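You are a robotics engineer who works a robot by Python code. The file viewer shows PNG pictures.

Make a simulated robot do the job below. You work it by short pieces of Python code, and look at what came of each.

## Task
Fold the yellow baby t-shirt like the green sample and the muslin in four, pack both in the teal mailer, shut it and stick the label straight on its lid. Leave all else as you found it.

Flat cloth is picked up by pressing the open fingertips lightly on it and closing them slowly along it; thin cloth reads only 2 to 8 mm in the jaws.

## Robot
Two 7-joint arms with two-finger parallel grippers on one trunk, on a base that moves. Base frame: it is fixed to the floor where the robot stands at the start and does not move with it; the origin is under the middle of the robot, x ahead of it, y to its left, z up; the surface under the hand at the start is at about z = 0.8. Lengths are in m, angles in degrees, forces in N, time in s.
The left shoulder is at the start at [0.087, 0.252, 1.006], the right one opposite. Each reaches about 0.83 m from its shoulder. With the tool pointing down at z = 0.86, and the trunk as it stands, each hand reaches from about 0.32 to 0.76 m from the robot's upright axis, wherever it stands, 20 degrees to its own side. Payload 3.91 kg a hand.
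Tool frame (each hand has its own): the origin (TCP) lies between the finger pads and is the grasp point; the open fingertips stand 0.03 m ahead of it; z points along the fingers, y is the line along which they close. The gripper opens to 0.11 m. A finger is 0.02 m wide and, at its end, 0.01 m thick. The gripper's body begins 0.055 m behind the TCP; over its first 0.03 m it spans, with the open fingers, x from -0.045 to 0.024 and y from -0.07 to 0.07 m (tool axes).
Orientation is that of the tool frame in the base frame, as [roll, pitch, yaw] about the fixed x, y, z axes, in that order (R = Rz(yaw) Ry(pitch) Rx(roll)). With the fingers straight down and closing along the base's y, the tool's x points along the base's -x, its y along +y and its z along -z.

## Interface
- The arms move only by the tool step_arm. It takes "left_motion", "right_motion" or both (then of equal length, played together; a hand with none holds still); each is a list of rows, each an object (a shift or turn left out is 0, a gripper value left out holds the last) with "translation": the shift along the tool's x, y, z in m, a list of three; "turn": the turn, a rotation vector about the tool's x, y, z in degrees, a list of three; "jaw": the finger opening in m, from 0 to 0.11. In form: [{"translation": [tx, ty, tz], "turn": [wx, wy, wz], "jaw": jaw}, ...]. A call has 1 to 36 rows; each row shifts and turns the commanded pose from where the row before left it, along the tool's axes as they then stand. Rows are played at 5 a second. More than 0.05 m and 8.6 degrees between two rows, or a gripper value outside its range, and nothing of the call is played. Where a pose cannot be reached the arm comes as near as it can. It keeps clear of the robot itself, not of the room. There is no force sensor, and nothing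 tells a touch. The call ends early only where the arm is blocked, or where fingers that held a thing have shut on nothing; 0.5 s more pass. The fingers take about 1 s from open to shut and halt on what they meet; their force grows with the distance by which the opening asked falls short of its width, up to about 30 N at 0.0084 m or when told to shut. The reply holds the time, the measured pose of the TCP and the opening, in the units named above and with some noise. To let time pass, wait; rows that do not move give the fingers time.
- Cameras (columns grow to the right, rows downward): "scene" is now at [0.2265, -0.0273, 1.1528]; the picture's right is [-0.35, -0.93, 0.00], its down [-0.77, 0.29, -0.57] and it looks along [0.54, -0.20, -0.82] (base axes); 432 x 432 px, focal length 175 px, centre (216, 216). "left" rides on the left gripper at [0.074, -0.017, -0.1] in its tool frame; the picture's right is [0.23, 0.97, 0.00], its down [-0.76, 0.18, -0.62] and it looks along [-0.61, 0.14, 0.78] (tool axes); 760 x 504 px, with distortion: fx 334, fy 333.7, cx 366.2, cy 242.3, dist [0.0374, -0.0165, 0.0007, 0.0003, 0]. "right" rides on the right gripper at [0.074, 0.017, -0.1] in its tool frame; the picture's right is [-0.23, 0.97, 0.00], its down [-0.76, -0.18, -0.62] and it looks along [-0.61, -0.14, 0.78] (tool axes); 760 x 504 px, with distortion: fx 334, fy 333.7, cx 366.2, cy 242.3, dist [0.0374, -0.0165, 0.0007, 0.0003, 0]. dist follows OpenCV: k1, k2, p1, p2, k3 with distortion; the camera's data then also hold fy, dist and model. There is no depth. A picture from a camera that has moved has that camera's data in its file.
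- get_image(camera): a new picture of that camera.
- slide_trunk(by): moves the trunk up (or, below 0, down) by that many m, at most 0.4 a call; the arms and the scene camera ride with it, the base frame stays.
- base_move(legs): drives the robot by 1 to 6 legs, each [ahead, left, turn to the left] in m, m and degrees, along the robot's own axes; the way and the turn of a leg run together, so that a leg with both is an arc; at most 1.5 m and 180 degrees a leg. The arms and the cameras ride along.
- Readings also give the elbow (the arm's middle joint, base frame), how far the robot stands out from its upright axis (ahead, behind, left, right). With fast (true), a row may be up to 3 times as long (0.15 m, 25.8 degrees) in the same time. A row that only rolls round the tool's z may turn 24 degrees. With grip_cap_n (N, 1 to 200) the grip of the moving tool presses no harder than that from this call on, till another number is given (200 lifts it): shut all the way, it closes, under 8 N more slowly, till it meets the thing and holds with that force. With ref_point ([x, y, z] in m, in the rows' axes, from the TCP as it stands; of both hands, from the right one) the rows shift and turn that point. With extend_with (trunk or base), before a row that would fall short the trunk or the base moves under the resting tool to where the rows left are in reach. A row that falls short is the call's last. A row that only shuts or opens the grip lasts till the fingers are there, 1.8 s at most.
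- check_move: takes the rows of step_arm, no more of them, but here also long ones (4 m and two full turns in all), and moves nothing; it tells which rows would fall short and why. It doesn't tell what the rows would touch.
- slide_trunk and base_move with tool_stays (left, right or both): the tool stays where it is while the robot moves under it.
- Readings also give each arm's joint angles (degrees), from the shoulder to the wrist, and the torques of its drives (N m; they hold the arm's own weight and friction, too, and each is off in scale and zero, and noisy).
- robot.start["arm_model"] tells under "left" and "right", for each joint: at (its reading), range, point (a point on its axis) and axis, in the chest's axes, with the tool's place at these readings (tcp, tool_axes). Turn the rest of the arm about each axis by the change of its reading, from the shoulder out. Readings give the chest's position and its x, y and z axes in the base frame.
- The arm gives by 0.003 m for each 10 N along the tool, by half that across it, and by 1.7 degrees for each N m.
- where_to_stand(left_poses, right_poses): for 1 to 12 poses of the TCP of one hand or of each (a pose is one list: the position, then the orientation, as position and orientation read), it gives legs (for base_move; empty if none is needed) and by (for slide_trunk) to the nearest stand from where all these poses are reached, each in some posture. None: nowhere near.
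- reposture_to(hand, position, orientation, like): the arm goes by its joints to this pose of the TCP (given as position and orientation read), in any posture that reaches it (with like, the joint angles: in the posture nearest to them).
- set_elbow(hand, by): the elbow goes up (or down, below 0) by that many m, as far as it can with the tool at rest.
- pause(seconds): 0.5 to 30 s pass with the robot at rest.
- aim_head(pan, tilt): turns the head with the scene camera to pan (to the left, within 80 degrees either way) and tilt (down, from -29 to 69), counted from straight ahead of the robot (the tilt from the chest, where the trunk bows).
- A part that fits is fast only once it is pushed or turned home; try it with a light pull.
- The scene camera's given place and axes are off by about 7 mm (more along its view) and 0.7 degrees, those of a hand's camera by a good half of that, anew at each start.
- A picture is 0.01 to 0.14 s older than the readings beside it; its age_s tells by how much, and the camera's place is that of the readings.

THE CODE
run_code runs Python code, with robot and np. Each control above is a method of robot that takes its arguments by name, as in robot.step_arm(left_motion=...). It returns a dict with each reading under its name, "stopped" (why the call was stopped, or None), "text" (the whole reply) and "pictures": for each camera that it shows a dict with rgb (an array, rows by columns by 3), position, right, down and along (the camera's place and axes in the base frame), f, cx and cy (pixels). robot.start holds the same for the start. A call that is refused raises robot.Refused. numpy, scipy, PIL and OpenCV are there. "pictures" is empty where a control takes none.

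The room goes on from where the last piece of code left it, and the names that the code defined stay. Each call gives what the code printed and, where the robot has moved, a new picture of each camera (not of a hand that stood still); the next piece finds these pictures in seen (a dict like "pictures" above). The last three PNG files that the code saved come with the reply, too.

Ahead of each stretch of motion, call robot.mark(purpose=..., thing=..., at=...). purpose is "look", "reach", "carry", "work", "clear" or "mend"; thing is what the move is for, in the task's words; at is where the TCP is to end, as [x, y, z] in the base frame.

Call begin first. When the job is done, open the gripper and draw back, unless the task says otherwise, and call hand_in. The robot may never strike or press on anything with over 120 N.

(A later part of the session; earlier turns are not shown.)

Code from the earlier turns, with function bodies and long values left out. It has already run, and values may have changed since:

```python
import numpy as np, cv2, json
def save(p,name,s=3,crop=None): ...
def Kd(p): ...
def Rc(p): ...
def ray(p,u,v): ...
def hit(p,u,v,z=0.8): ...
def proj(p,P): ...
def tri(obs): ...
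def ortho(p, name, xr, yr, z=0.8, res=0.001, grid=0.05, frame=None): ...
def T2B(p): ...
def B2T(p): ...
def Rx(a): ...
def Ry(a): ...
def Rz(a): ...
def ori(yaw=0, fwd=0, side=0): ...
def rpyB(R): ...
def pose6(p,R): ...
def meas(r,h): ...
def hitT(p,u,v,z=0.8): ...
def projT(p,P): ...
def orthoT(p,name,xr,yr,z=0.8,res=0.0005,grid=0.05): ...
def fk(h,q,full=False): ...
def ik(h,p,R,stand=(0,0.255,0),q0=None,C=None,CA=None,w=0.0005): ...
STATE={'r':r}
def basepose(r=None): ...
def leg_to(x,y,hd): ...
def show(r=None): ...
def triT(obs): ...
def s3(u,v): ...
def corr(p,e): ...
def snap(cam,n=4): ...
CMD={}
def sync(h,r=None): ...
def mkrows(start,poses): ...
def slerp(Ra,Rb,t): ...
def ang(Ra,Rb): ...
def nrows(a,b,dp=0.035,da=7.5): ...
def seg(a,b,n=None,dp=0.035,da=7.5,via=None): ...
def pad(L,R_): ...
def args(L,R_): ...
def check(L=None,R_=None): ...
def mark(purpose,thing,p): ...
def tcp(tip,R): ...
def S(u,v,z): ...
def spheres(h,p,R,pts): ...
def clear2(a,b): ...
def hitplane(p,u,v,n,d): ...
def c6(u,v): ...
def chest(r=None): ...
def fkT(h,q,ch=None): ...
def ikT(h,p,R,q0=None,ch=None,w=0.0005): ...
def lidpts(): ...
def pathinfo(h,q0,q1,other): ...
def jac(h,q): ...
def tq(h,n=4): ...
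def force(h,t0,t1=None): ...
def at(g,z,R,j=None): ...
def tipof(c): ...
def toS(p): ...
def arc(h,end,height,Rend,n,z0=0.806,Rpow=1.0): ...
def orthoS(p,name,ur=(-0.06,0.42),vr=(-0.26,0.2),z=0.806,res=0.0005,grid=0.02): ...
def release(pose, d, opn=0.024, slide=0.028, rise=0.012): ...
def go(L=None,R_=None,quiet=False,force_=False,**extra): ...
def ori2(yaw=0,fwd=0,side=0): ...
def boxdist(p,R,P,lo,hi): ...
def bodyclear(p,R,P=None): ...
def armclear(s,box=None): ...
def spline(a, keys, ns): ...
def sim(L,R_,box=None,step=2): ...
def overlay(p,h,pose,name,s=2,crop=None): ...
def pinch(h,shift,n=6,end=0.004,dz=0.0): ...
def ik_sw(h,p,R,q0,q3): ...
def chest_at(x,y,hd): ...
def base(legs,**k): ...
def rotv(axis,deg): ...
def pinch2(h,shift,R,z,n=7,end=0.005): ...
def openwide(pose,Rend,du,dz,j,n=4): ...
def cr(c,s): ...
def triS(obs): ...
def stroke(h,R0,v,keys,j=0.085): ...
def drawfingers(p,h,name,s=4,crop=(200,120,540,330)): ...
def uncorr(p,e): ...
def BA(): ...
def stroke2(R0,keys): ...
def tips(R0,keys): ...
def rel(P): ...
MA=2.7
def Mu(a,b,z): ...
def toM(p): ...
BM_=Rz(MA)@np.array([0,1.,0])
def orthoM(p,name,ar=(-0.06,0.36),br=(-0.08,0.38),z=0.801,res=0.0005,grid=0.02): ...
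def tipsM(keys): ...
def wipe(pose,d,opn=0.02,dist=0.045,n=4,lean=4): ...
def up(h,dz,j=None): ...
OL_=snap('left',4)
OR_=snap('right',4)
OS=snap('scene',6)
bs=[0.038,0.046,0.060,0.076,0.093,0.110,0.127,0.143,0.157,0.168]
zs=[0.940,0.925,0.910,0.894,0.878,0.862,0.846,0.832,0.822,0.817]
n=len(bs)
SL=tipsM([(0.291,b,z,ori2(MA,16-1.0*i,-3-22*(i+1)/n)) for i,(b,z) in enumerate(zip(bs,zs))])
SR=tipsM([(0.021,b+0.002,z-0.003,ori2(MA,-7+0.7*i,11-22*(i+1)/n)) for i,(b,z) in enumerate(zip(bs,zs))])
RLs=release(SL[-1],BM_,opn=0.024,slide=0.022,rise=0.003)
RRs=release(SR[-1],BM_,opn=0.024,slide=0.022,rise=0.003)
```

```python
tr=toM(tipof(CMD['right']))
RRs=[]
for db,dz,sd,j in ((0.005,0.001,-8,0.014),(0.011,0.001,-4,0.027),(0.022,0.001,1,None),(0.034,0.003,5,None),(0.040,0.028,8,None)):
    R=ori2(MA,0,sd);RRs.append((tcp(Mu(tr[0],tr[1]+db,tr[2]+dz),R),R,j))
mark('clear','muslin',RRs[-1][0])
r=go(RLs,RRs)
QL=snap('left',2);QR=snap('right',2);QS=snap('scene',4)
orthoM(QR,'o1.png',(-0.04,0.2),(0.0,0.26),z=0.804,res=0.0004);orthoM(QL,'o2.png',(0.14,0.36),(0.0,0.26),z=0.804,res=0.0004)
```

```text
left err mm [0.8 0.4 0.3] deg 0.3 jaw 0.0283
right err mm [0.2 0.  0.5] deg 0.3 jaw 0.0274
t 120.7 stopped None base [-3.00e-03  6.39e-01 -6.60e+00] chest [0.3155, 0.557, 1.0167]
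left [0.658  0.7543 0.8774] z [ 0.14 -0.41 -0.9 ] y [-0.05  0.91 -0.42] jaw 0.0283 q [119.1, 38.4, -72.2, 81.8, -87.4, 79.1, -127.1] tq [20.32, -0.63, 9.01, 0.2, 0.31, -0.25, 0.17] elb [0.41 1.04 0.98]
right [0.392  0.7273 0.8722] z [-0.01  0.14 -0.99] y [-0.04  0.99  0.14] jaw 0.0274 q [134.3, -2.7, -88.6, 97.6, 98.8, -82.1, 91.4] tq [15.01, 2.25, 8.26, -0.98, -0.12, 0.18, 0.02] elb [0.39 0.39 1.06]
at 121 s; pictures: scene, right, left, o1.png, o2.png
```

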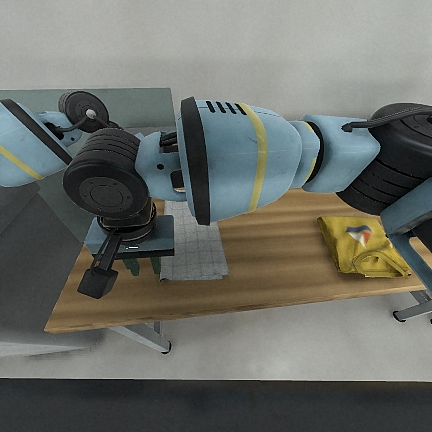

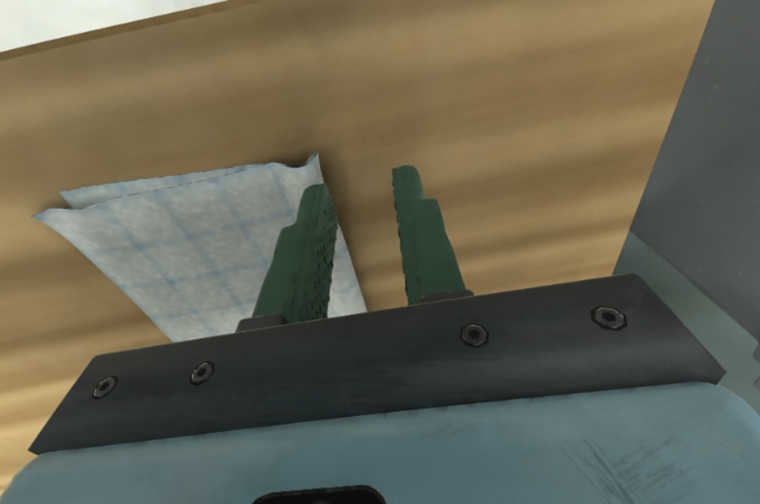

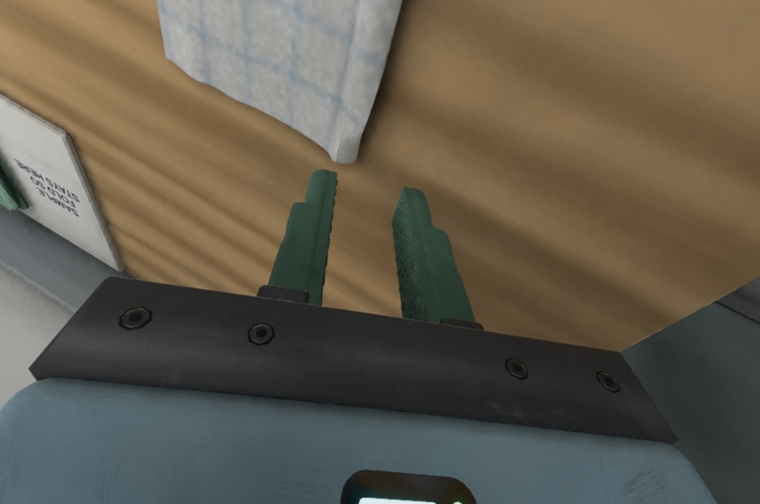

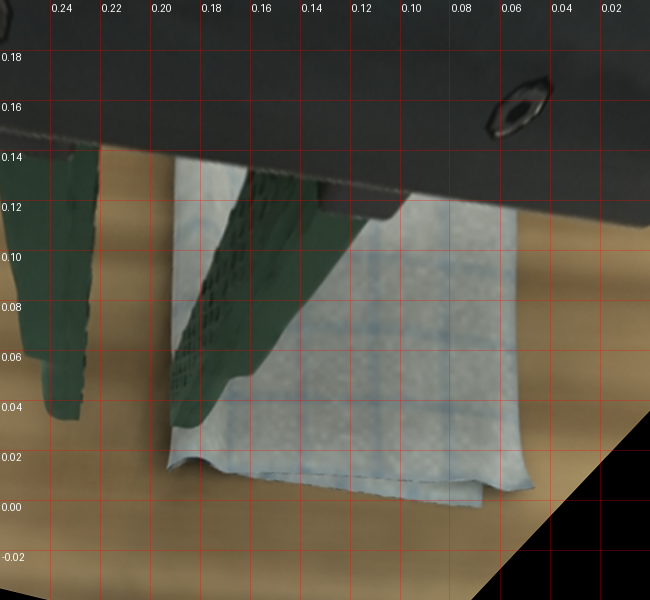

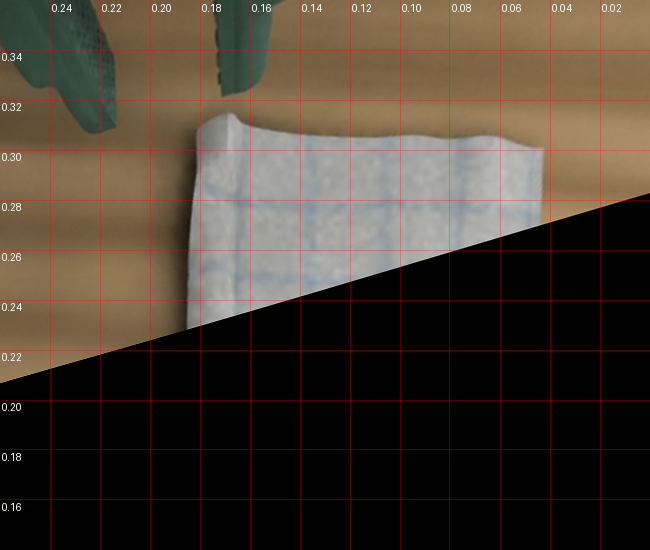

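```python
save(QR,'a1.png',7,(220,130,380,260));save(QL,'a2.png',6,(250,20,430,190));save(QS,'a3.png',10,(150,195,240,295))
for z in (0.802,0.81,0.815,0.82): print(z,[toM(hitT(QR,*uv,z))[:2].round(3) for uv in ((318,153),(366,312),(32,217),(60,192))],[toM(hitT(QL,*uv,z))[:2].round(3) for uv in ((356,160),(400,3),(166,57))])
```

```text
0.802 [array([0.014, 0.193]), array([0.14 , 0.189]), array([0.006, 0.045]), array([-0.002,  0.066])] [array([0.309, 0.181]), array([0.23 , 0.184]), array([0.302, 0.041])]
0.81 [array([0.011, 0.194]), array([0.131, 0.19 ]), array([0.004, 0.053]), array([-0.004,  0.073])] [array([0.303, 0.184]), array([0.229, 0.187]), array([0.297, 0.051])]
0.815 [array([0.009, 0.195]), array([0.125, 0.191]), array([0.002, 0.058]), array([-0.006,  0.078])] [array([0.3  , 0.186]), array([0.228, 0.189]), array([0.294, 0.057])]
0.82 [array([0.007, 0.195]), array([0.12 , 0.191]), array([0.   , 0.062]), array([-0.007,  0.082])] [array([0.297, 0.188]), array([0.227, 0.191]), array([0.29 , 0.063])]
at 121 s; pictures: a1.png, a2.png, a3.png
```

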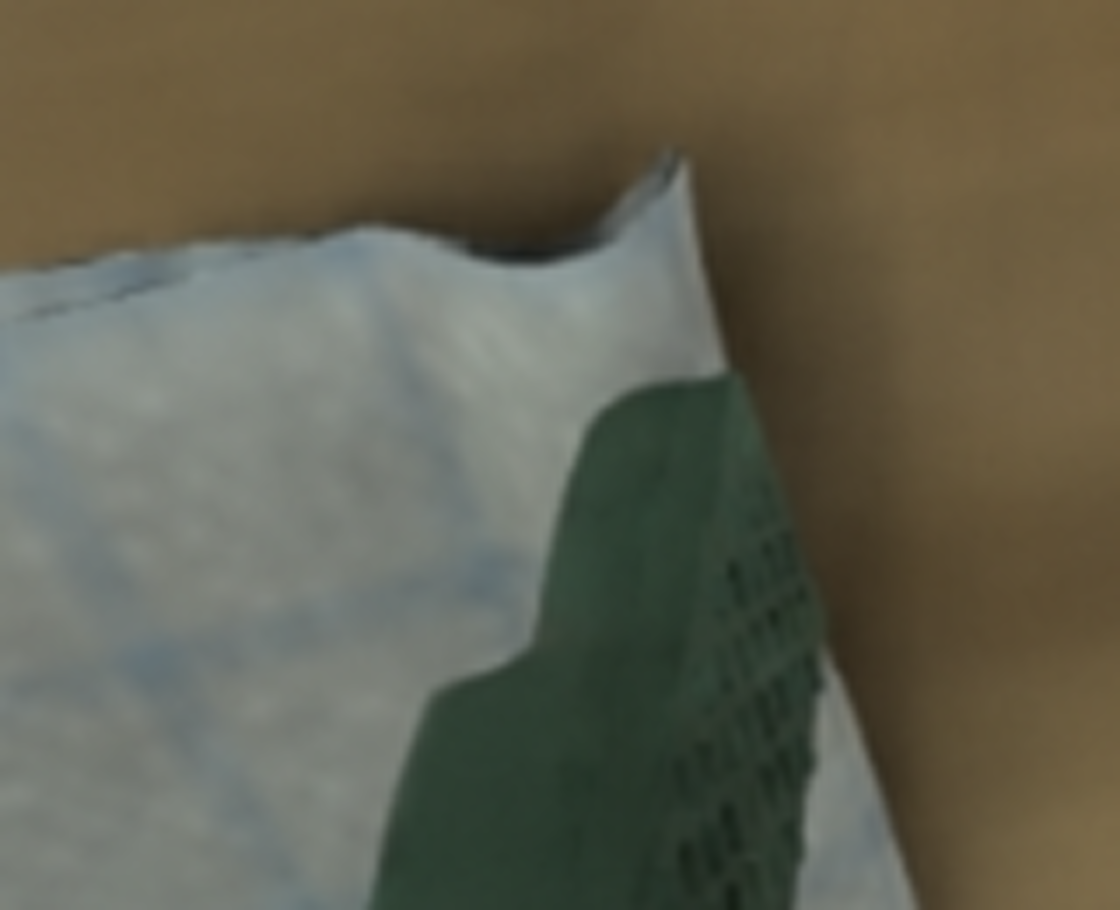

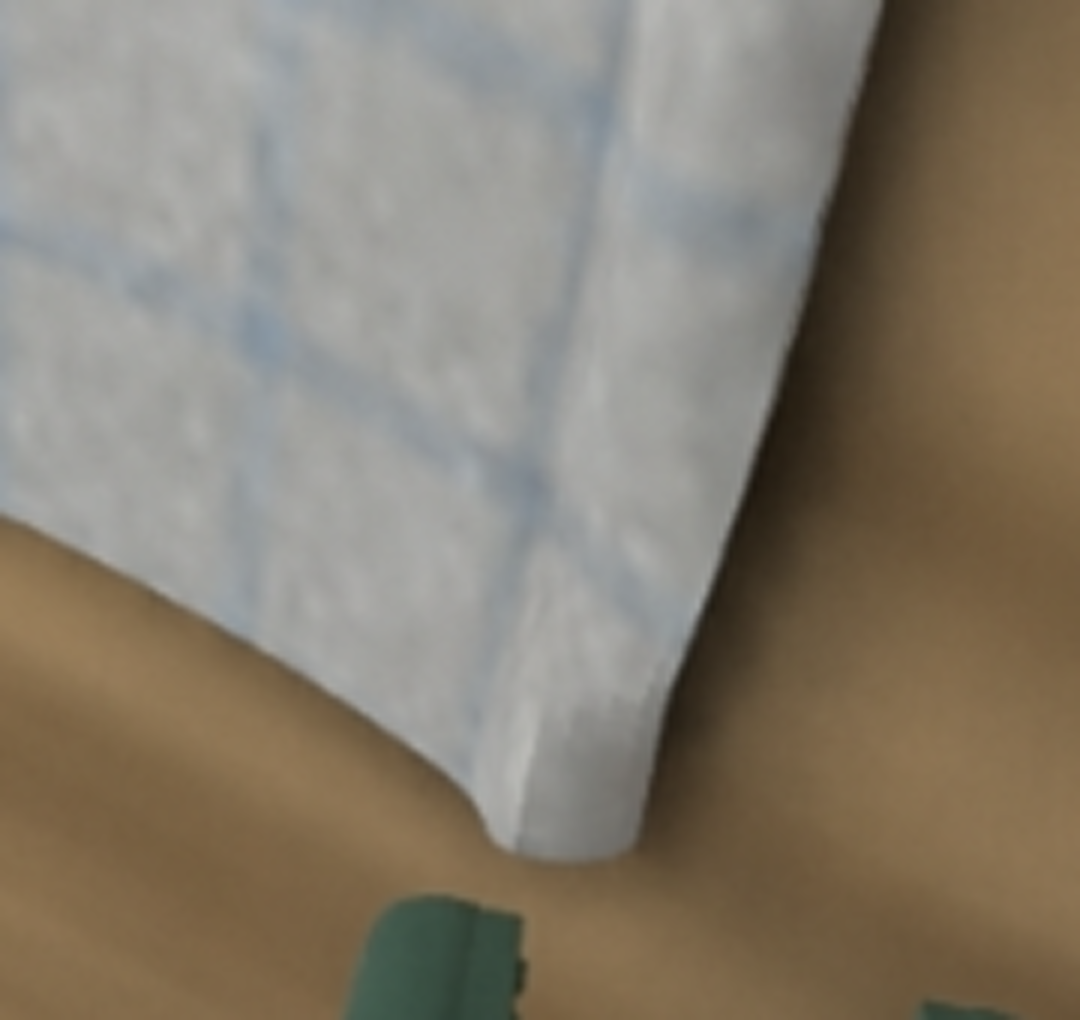

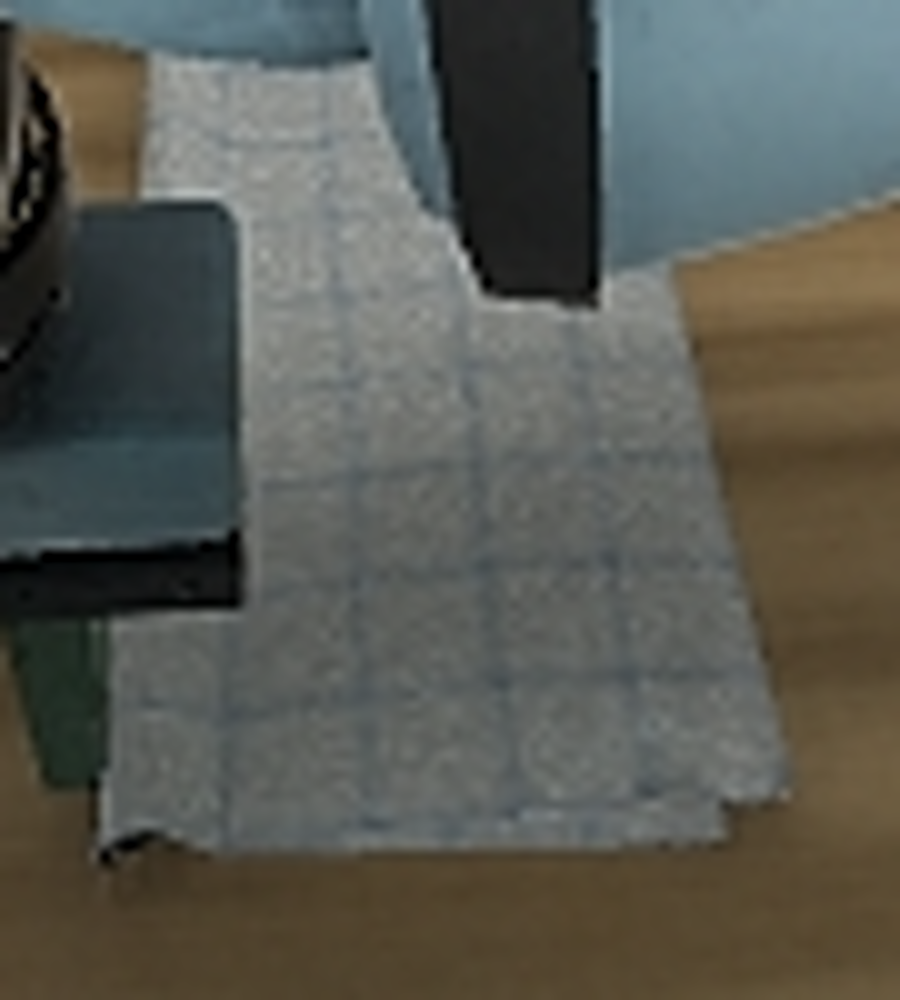

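```python
Rl2=ori2(-90+MA,10);Rr2=ori2(90+MA,10)
gL=Mu(0.156,0.168,0.8);gR=Mu(0.154,0.072,0.8)
ql0=np.array(STATE['r']['left_joint angles'])
Rmid=ori2(45,8);pmid=tcp(Mu(0.06,0.03,0.865),Rmid)
qrm=ikT('right',pmid,Rmid,w=0.002)[0];sRm=spheres('right',*fkT('right',qrm))
for tip,Rt in ((gL+[0,0.01,0.08],Rl2),(Mu(0.2,0.22,0.90),ori2(-90+MA,25)),(Mu(0.22,0.2,0.92),ori2(-70,40))):
    q1,e,a,pts=ikT('left',tcp(tip,Rt),Rt,q0=[135,25,-95,95,95,-80,-15],w=0.002);print(q1.round(),e)
    A=fkT('left',ql0)[0];B=fkT('left',q1)[0]
    for t in np.linspace(0,1,7):
        p,R,pts=fkT('left',ql0+(q1-ql0)*t);s=spheres('left',p,R,pts);tt=np.clip((p-A)@(B-A)/((B-A)@(B-A)),0,1)
        print('   ',p.round(2),R[:,2].round(1),'dev',np.linalg.norm(p-A-tt*(B-A)).round(2),'LR',float(clear2(s,sRm)[0]),'low',(s[0][:,2]-s[1]).min().round(2))
```

```text
[138.  37. -91. 103. 104. -85. -15.] 1.5413658129781488e-06
    [0.66 0.75 0.88] [ 0.1 -0.4 -0.9] dev 0.0 LR 0.186 low 0.84
    [0.63 0.65 0.97] [ 0.1 -0.9 -0.5] dev 0.12 LR 0.146 low 0.94
    [0.63 0.61 1.08] [ 0.2 -1.   0. ] dev 0.22 LR 0.14 low 0.95
    [0.68 0.62 1.11] [ 0.5 -0.8  0.2] dev 0.26 LR 0.146 low 0.96
    [0.71 0.64 1.06] [ 0.7 -0.6 -0.1] dev 0.22 LR 0.176 low 0.96
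    [0.65 0.67 0.96] [ 0.6 -0.4 -0.7] dev 0.11 LR 0.145 low 0.93
    [0.53 0.71 0.91] [ 0.  -0.2 -1. ] dev 0.0 LR 0.093 low 0.87
[134.  48. -85.  98. 109. -78. -30.] 2.0700777237986615e-06
    [0.66 0.75 0.88] [ 0.1 -0.4 -0.9] dev 0.0 LR 0.186 low 0.84
    [0.63 0.67 0.97] [ 0.1 -0.9 -0.5] dev 0.12 LR 0.165 low 0.93
    [0.65 0.65 1.08] [ 0.2 -1.   0. ] dev 0.21 LR 0.179 low 0.94
    [0.71 0.69 1.12] [ 0.6 -0.8  0.2] dev 0.25 LR 0.202 low 0.95
    [0.74 0.73 1.07] [ 0.8 -0.6 -0.1] dev 0.21 LR 0.251 low 0.95
    [0.7  0.75 0.98] [ 0.6 -0.5 -0.6] dev 0.1 LR 0.228 low 0.95
    [0.57 0.76 0.93] [ 0.  -0.4 -0.9] dev 0.0 LR 0.175 low 0.89
[131.  53. -83. 105. 105. -61. -13.] 2.844337249466824e-06
    [0.66 0.75 0.88] [ 0.1 -0.4 -0.9] dev 0.0 LR 0.186 low 0.84
    [0.63 0.67 0.96] [ 0.  -0.9 -0.5] dev 0.09 LR 0.163 low 0.93
    [0.63 0.65 1.07] [ 0.1 -1.  -0. ] dev 0.16 LR 0.171 low 0.94
    [0.67 0.68 1.12] [ 0.4 -0.9  0.2] dev 0.21 LR 0.189 low 0.95
    [0.71 0.72 1.09] [ 0.7 -0.7  0. ] dev 0.19 LR 0.243 low 0.95
    [0.69 0.74 1.01] [ 0.7 -0.6 -0.4] dev 0.12 LR 0.217 low 0.96
    [0.58 0.75 0.94] [ 0.2 -0.6 -0.8] dev 0.0 LR 0.168 low 0.91
at 121 s; pictures: none, as the robot has not moved
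```

```python
mark('reach','muslin',at(gR,0.83,Rr2)[0])
r=go(None,seg(CMD['right'],(pmid,Rmid,0.044),7,via=Mu(0.02,0.12,0.92)),quiet=True)
mark('reach','muslin',at(gL,0.83,Rl2)[0])
def repost(h,p,R,like):
    q1=ikT(h,p,R,q0=like,w=0.002)[0]
    try:
        r=robot.reposture_to(hand=h,position=[float(x) for x in T2B(p)],orientation=[float(x) for x in rpyB(R)],like=[float(x) for x in q1]);STATE['r']=r;sync(h);show();return True
    except robot.Refused as e: print(np.round(p,3),e);return False
for tip,Rt in ((gL+[0,0.01,0.08],Rl2),(Mu(0.2,0.22,0.90),ori2(-90+MA,25)),(Mu(0.22,0.2,0.92),ori2(-70,40)),(Mu(0.22,0.18,0.95),ori2(-70,50))):
    if repost('left',tcp(tip,Rt),Rt,[135,25,-95,95,95,-80,-15]): break
```

```text
right err mm [ 0.4 -0.   0.7] deg 0.1 jaw 0.0444
t 127.9 stopped None base [-3.0e-03  6.4e-01 -6.6e+00] chest [0.3148, 0.5568, 1.0187]
left [0.5282 0.7112 0.9093] z [ 0.01 -0.17 -0.99] y [1.   0.05 0.  ] jaw 0.0283 q [134.5, 36.6, -86.6, 102.6, 101.5, -87.4, -13.9] tq [18.6, -1.41, 8.87, -1.92, 0.2, 0.14, 0.18] elb [0.41 1.03 1.05]
right [0.4363 0.5502 0.8951] z [ 0.1   0.1  -0.99] y [-0.71  0.71  0.  ] jaw 0.0444 q [134.4, 25.8, -86.2, 113.9, 95.9, -87.4, 37.3] tq [16.33, 0.9, 8.15, -1.27, -0.11, 0.07, 0.0] elb [0.35 0.23 1.06]
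at 128 s; pictures: scene, right, left
```

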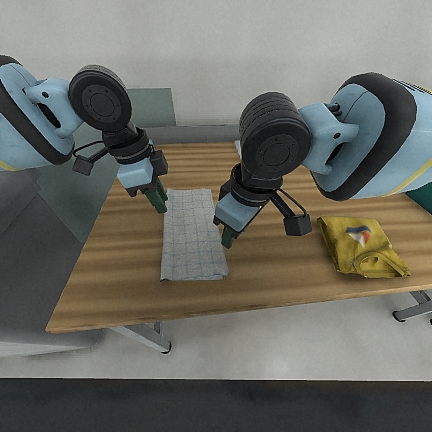

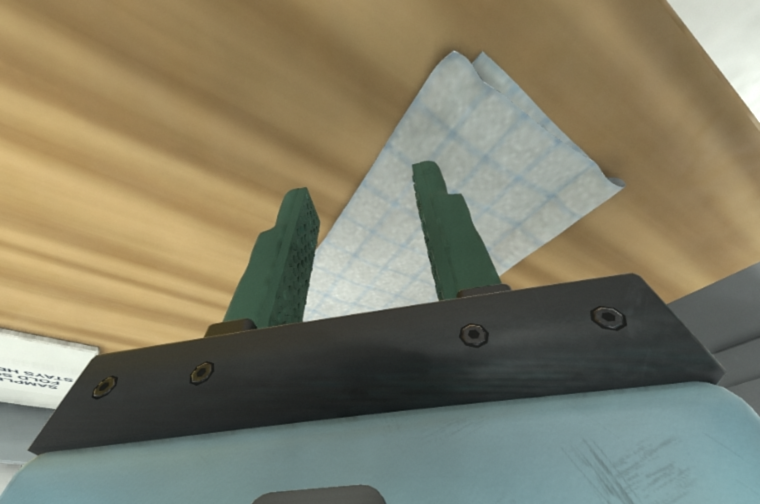

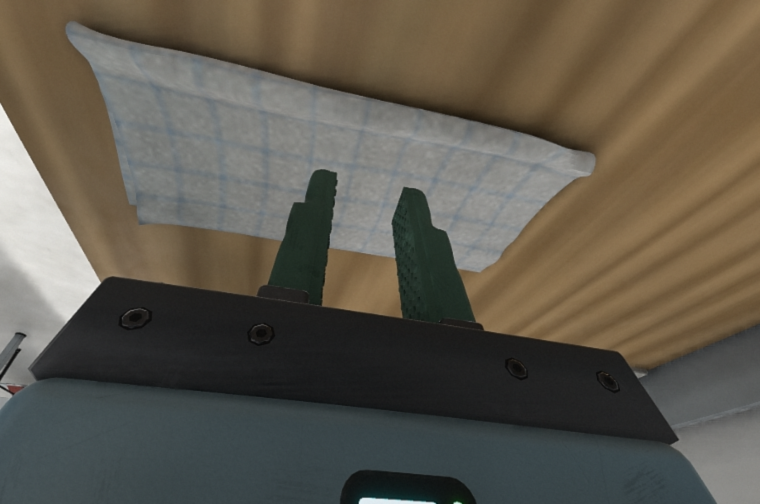

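```python
UL=snap('left',3);UR=snap('right',3);US_=snap('scene',5)
orthoM(UL,'o1.png',(-0.03,0.34),(0.0,0.24),z=0.804,res=0.0004);orthoM(US_,'o2.png',(-0.03,0.34),(0.0,0.24),z=0.804,res=0.0004)
save(UL,'a1.png',2,(40,0,640,300))
```

```text
at 128 s; pictures: o1.png, o2.png, a1.png
```

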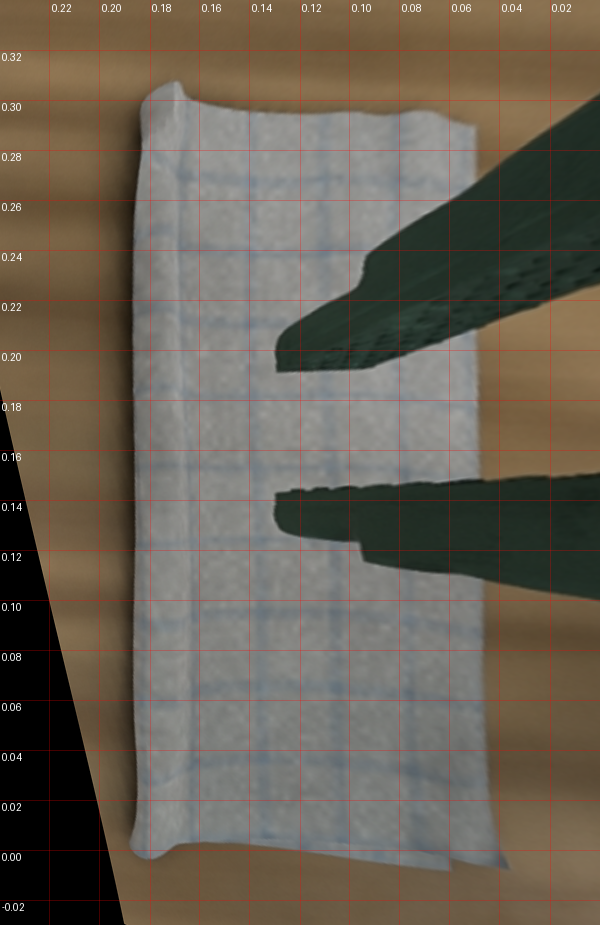

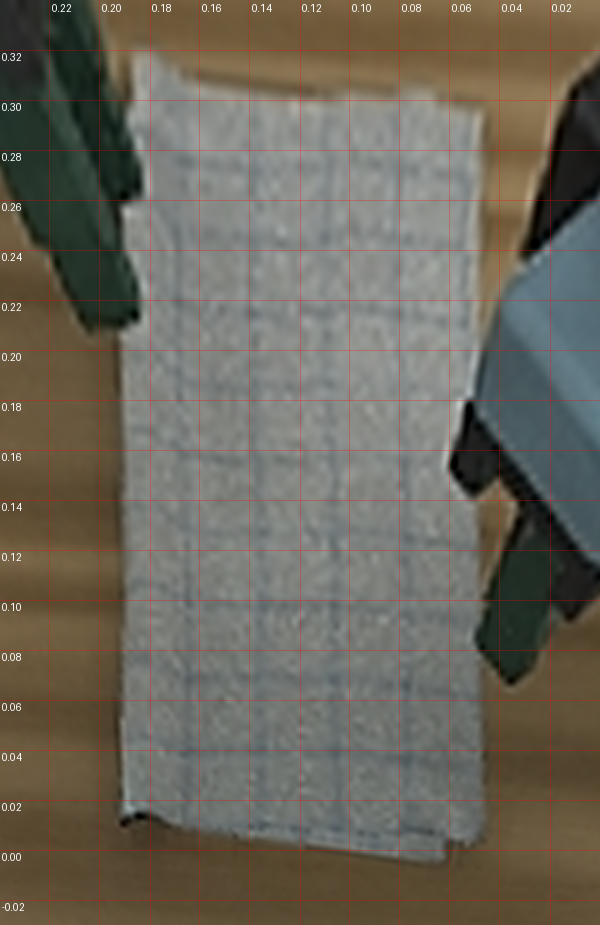

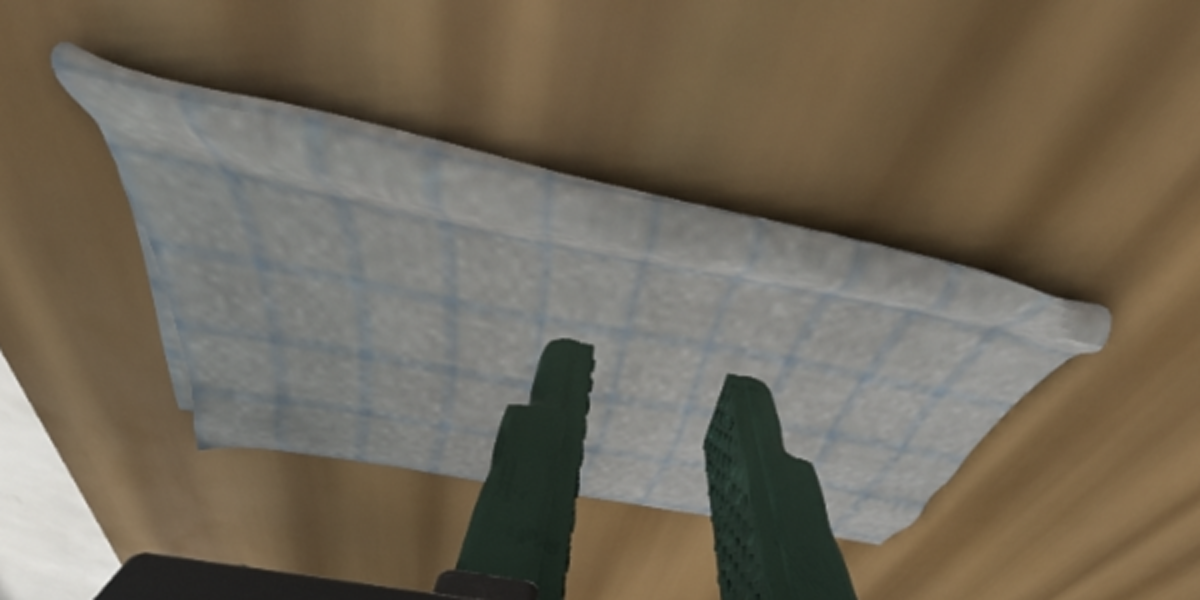

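```python
Rl2=ori2(-90+MA,8);Rr2=ori2(90+MA,8);J3=0.046
gL=Mu(0.150,0.170,0.8);gR=Mu(0.151,0.079,0.8)
PL=seg(CMD['left'],at(gL,0.822,Rl2,J3),7);PR=seg(CMD['right'],at(gR,0.822,Rr2,J3),7,via=Mu(0.13,0.06,0.90))
sim(PL,PR,step=3)
r=go(PL,PR,quiet=True)
T0={h:np.array(STATE['r'][h+'_joint torques']) for h in ('left','right')}
overlay(snap('left',2),'left',at(gL,0.807,Rl2,J3),'o1.png',crop=(100,0,650,330))
overlay(snap('right',2),'right',at(gR,0.807,Rr2,J3),'o2.png',crop=(100,0,650,330))
```

```text
0  | l [134  37 -87 103 101 -87 -14] e0.000 body 0.653 arm 0.670(12) | r [134  23 -86 109  96 -87  28] e0.000 body 0.476 arm 0.265(21) | LR 0.077 (4, 10)
3  | l [132  36 -89 104  98 -85 -13] e0.000 body 0.649 arm 0.663(15) | r [131  17 -86  95  96 -87   0] e0.000 body 0.507 arm 0.279(21) | LR 0.049 (4, 10)
6  | l [130  35 -90 105  96 -83 -12] e0.000 body 0.647 arm 0.657(15) | r [127  12 -87  85  95 -86 -26] e0.000 body 0.542 arm 0.294(21) | LR 0.04 (10, 4)
left err mm [ 0.5 -0.7 -0. ] deg 0.3 jaw 0.0463
right err mm [ 0.2 -0.2  0.4] deg 0.3 jaw 0.0444
at 130 s; pictures: scene, right, left, o1.png, o2.png
```

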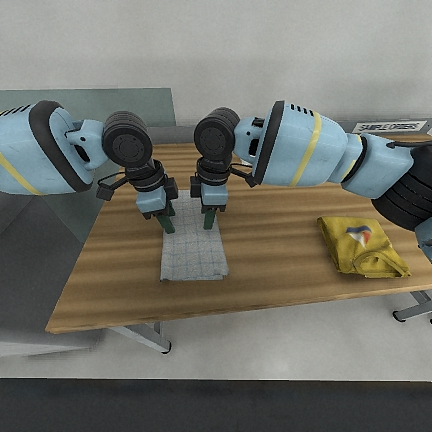

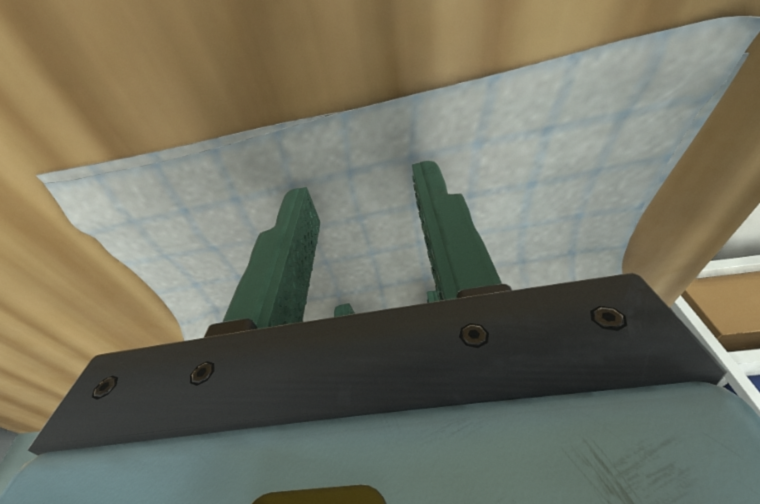

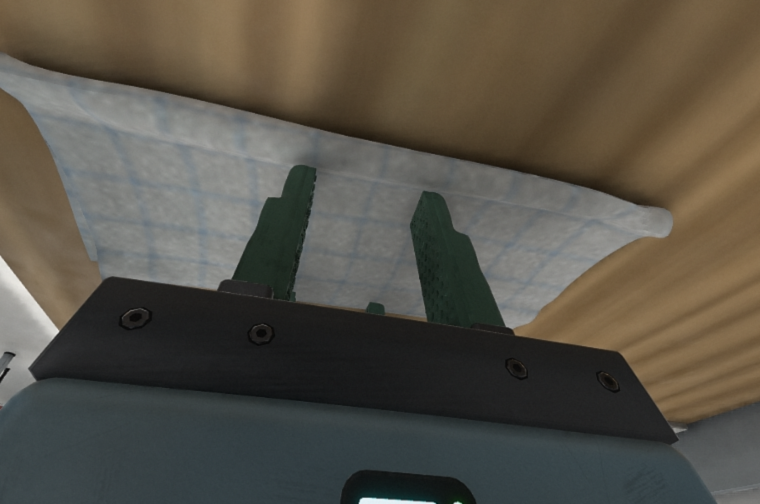

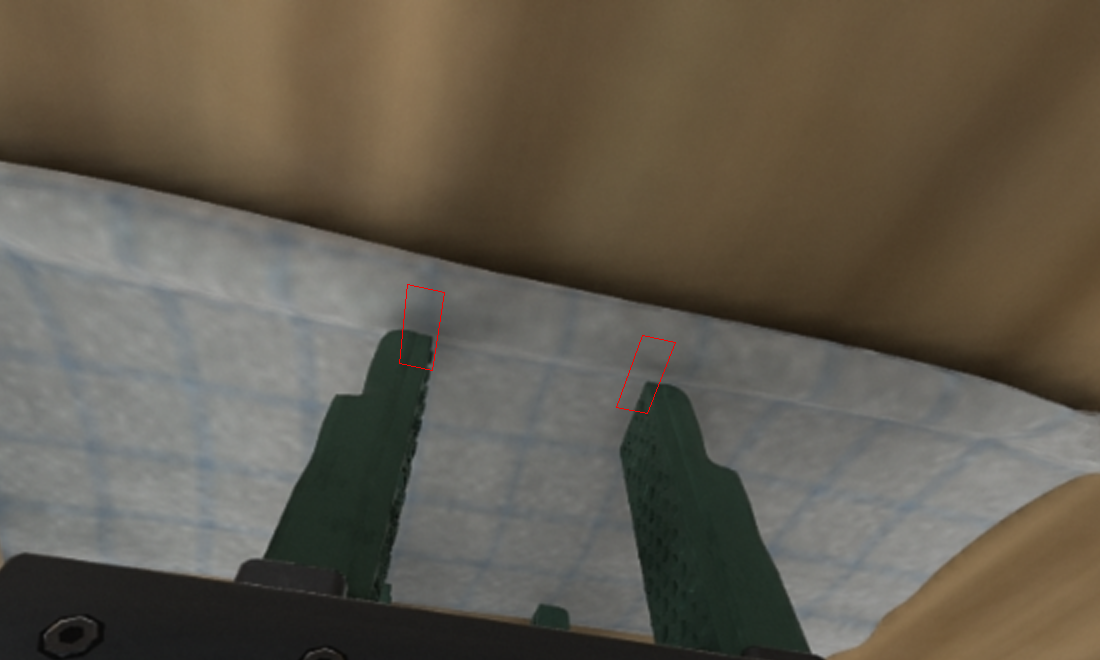

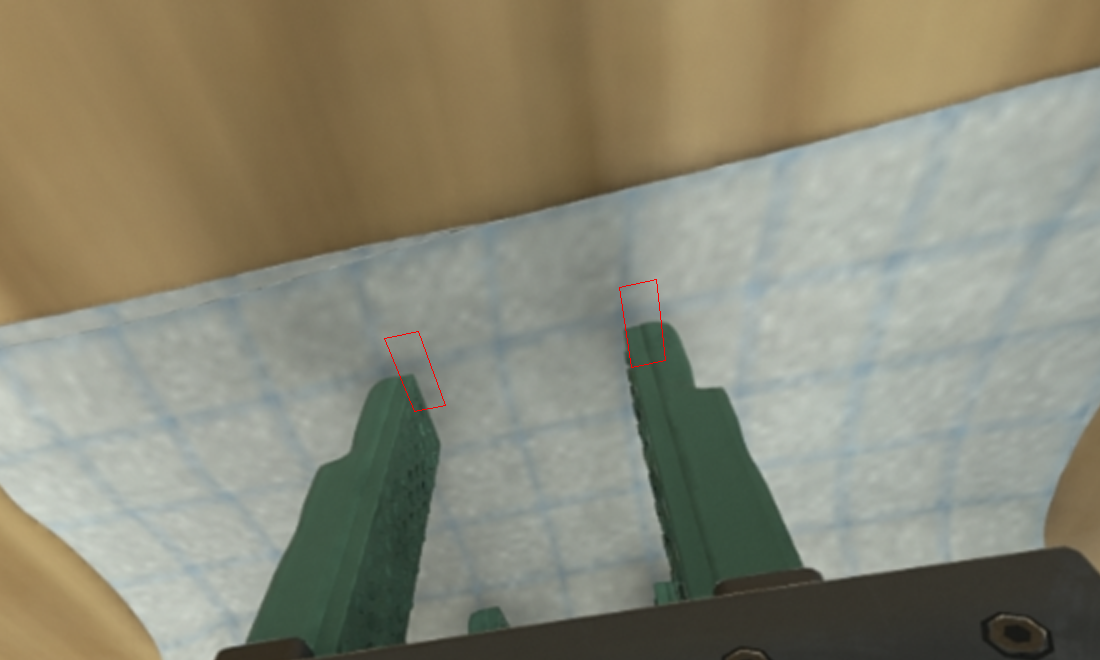

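```python
gR=Mu(0.151,0.070,0.8)
r=go([at(gL,0.813,Rl2),at(gL,0.807,Rl2),at(gL,0.8035,Rl2)],[at(gR,0.812,Rr2),at(gR,0.806,Rr2),at(gR,0.802,Rr2)],quiet=True)
F={h:force(h,T0[h]) for h in T0};E={h:(meas(r,h)[0]-CMD[h][0])[2] for h in T0};print(F,E)
if all(0.0005<e<0.008 for e in E.values()):
    mark('work','muslin',CMD['right'][0])
    r=go(pinch('left',np.zeros(3),n=9,end=0.004,dz=E['left']-0.004),pinch('right',np.zeros(3),n=9,end=0.004,dz=E['right']-0.004))
    for h in CMD: print(toM(tipof(meas(r,h))))
save(snap('left',2),'a1.png',3,(200,60,560,300));save(snap('right',2),'a2.png',3,(160,60,520,300))
```

```text
left err mm [ 0.3 -0.6  2.6] deg 0.4 jaw 0.0463
right err mm [ 0.4 -0.1  3.9] deg 0.2 jaw 0.0444
{'left': np.float64(4.1), 'right': np.float64(6.2)} {'left': np.float64(0.002591957937752909), 'right': np.float64(0.003891957937752877)}
left err mm [-0.3 -1.   4.1] deg 0.1 jaw 0.0084
right err mm [0.4 0.1 3.9] deg 0.2 jaw 0.0019
t 134.7 stopped None base [-3.0e-03  6.4e-01 -6.6e+00] chest [0.3145, 0.5571, 1.0179]
left [0.5219 0.7007 0.8359] z [ 0.01 -0.14 -0.99] y [ 1.    0.05 -0.  ] jaw 0.0084 q [128.9, 35.1, -91.6, 104.6, 94.6, -81.8, -11.4] tq [15.96, -0.38, 7.16, -0.63, 0.08, 0.29, 0.21] elb [0.42 1.02 1.02]
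right [0.5286 0.5936 0.8355] z [-0.    0.14 -0.99] y [-1.   -0.04 -0.  ] jaw 0.0019 q [125.5, 13.5, -87.2, 86.0, 93.3, -85.5, -26.6] tq [16.16, 0.39, 6.22, -0.06, -0.04, -0.01, -0.01] elb [0.38 0.3  1.01]
[0.14970534 0.16892785 0.80619929]
[0.15151912 0.07004454 0.80579214]
at 135 s; pictures: scene, right, left, a1.png, a2.png
```

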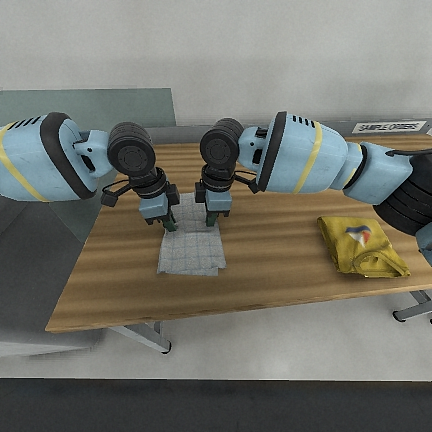

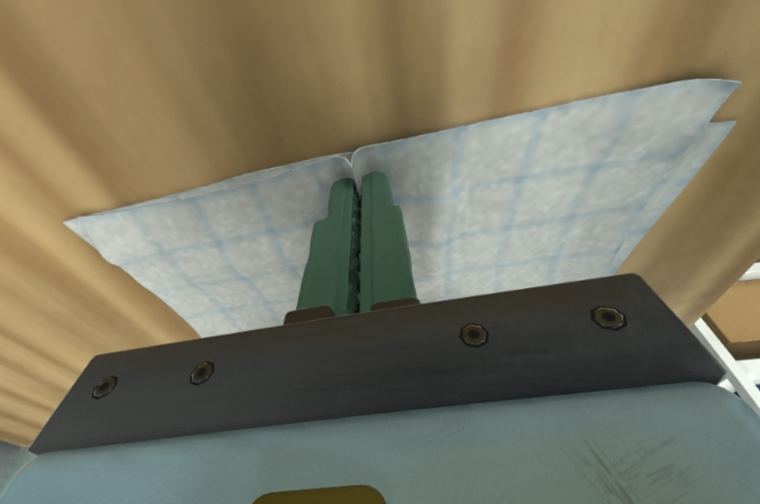

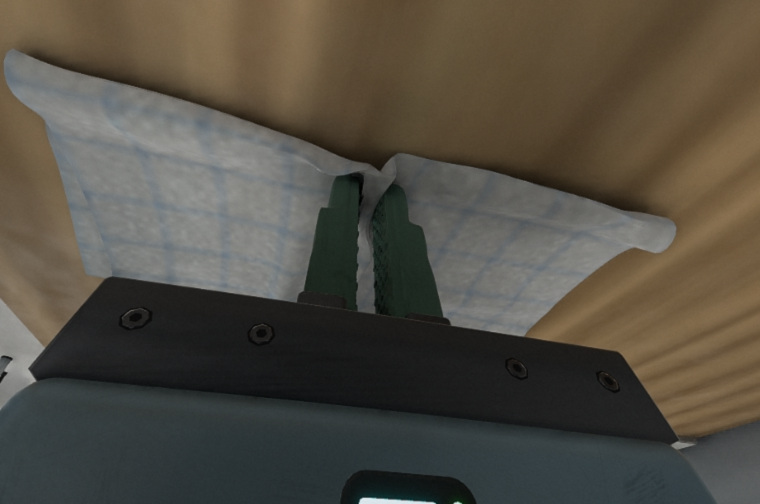

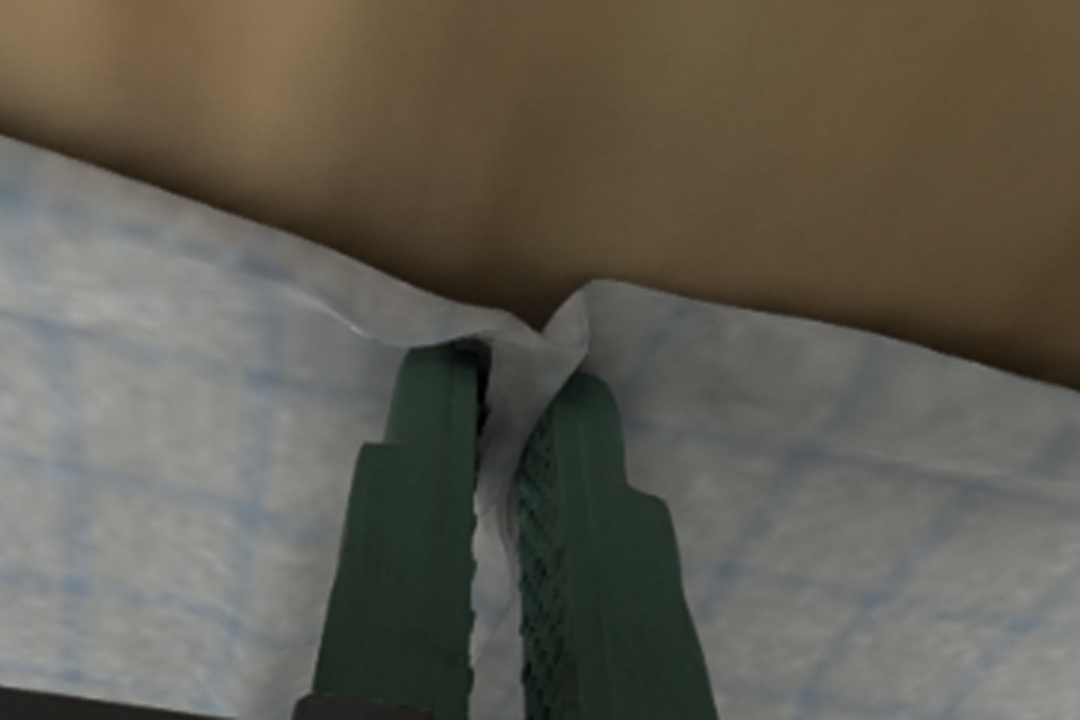

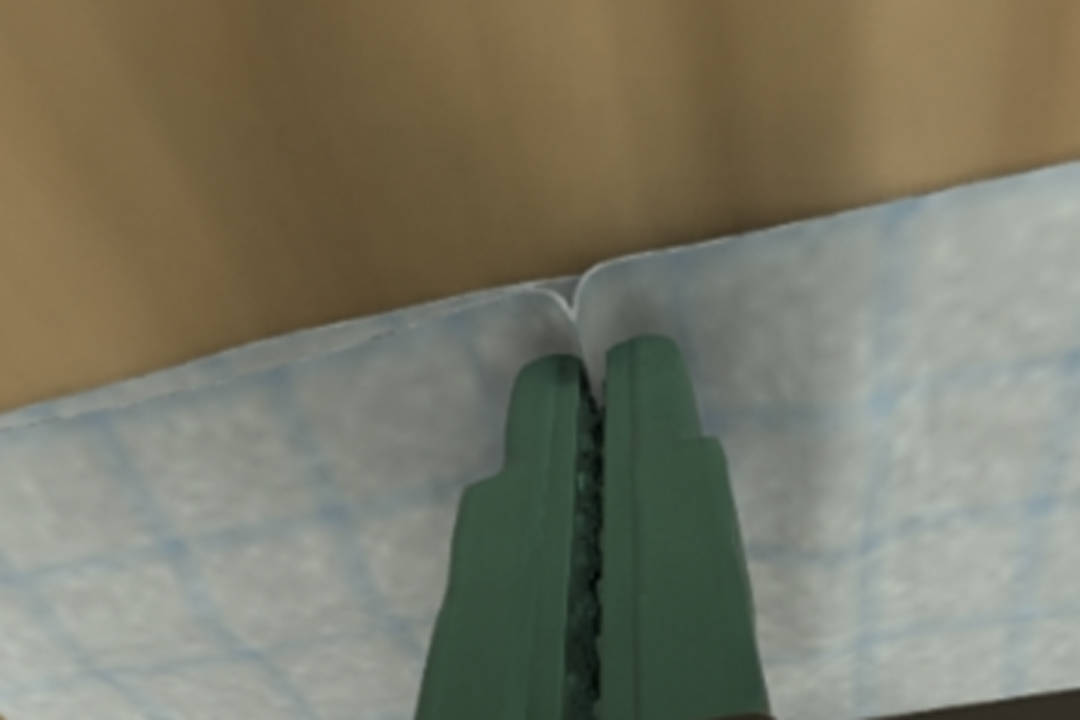

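```python
mark('mend','muslin',CMD['right'][0]+[0,0,0.025])
tl=tipof(CMD['left']);tr=tipof(CMD['right'])
r=go([at(tl,z,Rl2) for z in (0.810,0.822,0.834)],[at(tr,z,Rr2) for z in (0.808,0.817,0.826)])
save(snap('left',2),'a1.png',3,(200,60,560,300));save(snap('right',2),'a2.png',4,(220,60,480,260))
```

```text
left err mm [ 0.2 -0.4  0.2] deg 0.2 jaw 0.0082
right err mm [0.1 0.2 1.3] deg 0.2 jaw 0.0019
t 135.8 stopped None base [-3.0e-03  6.4e-01 -6.6e+00] chest [0.315, 0.5569, 1.018]
left [0.5224 0.7014 0.8639] z [ 0.   -0.14 -0.99] y [ 1.    0.05 -0.  ] jaw 0.0082 q [131.1, 35.0, -89.4, 104.1, 97.2, -84.7, -11.5] tq [18.44, -1.09, 9.15, -1.47, 0.05, 0.14, 0.17] elb [0.42 1.02 1.04]
right [0.5284 0.5937 0.857 ] z [-0.    0.14 -0.99] y [-1.   -0.05 -0.  ] jaw 0.0019 q [127.0, 13.3, -85.6, 85.8, 94.8, -87.5, -26.4] tq [18.94, 0.25, 8.13, -0.45, -0.07, -0.06, -0.01] elb [0.38 0.3  1.02]
at 136 s; pictures: scene, right, left, a1.png, a2.png
```

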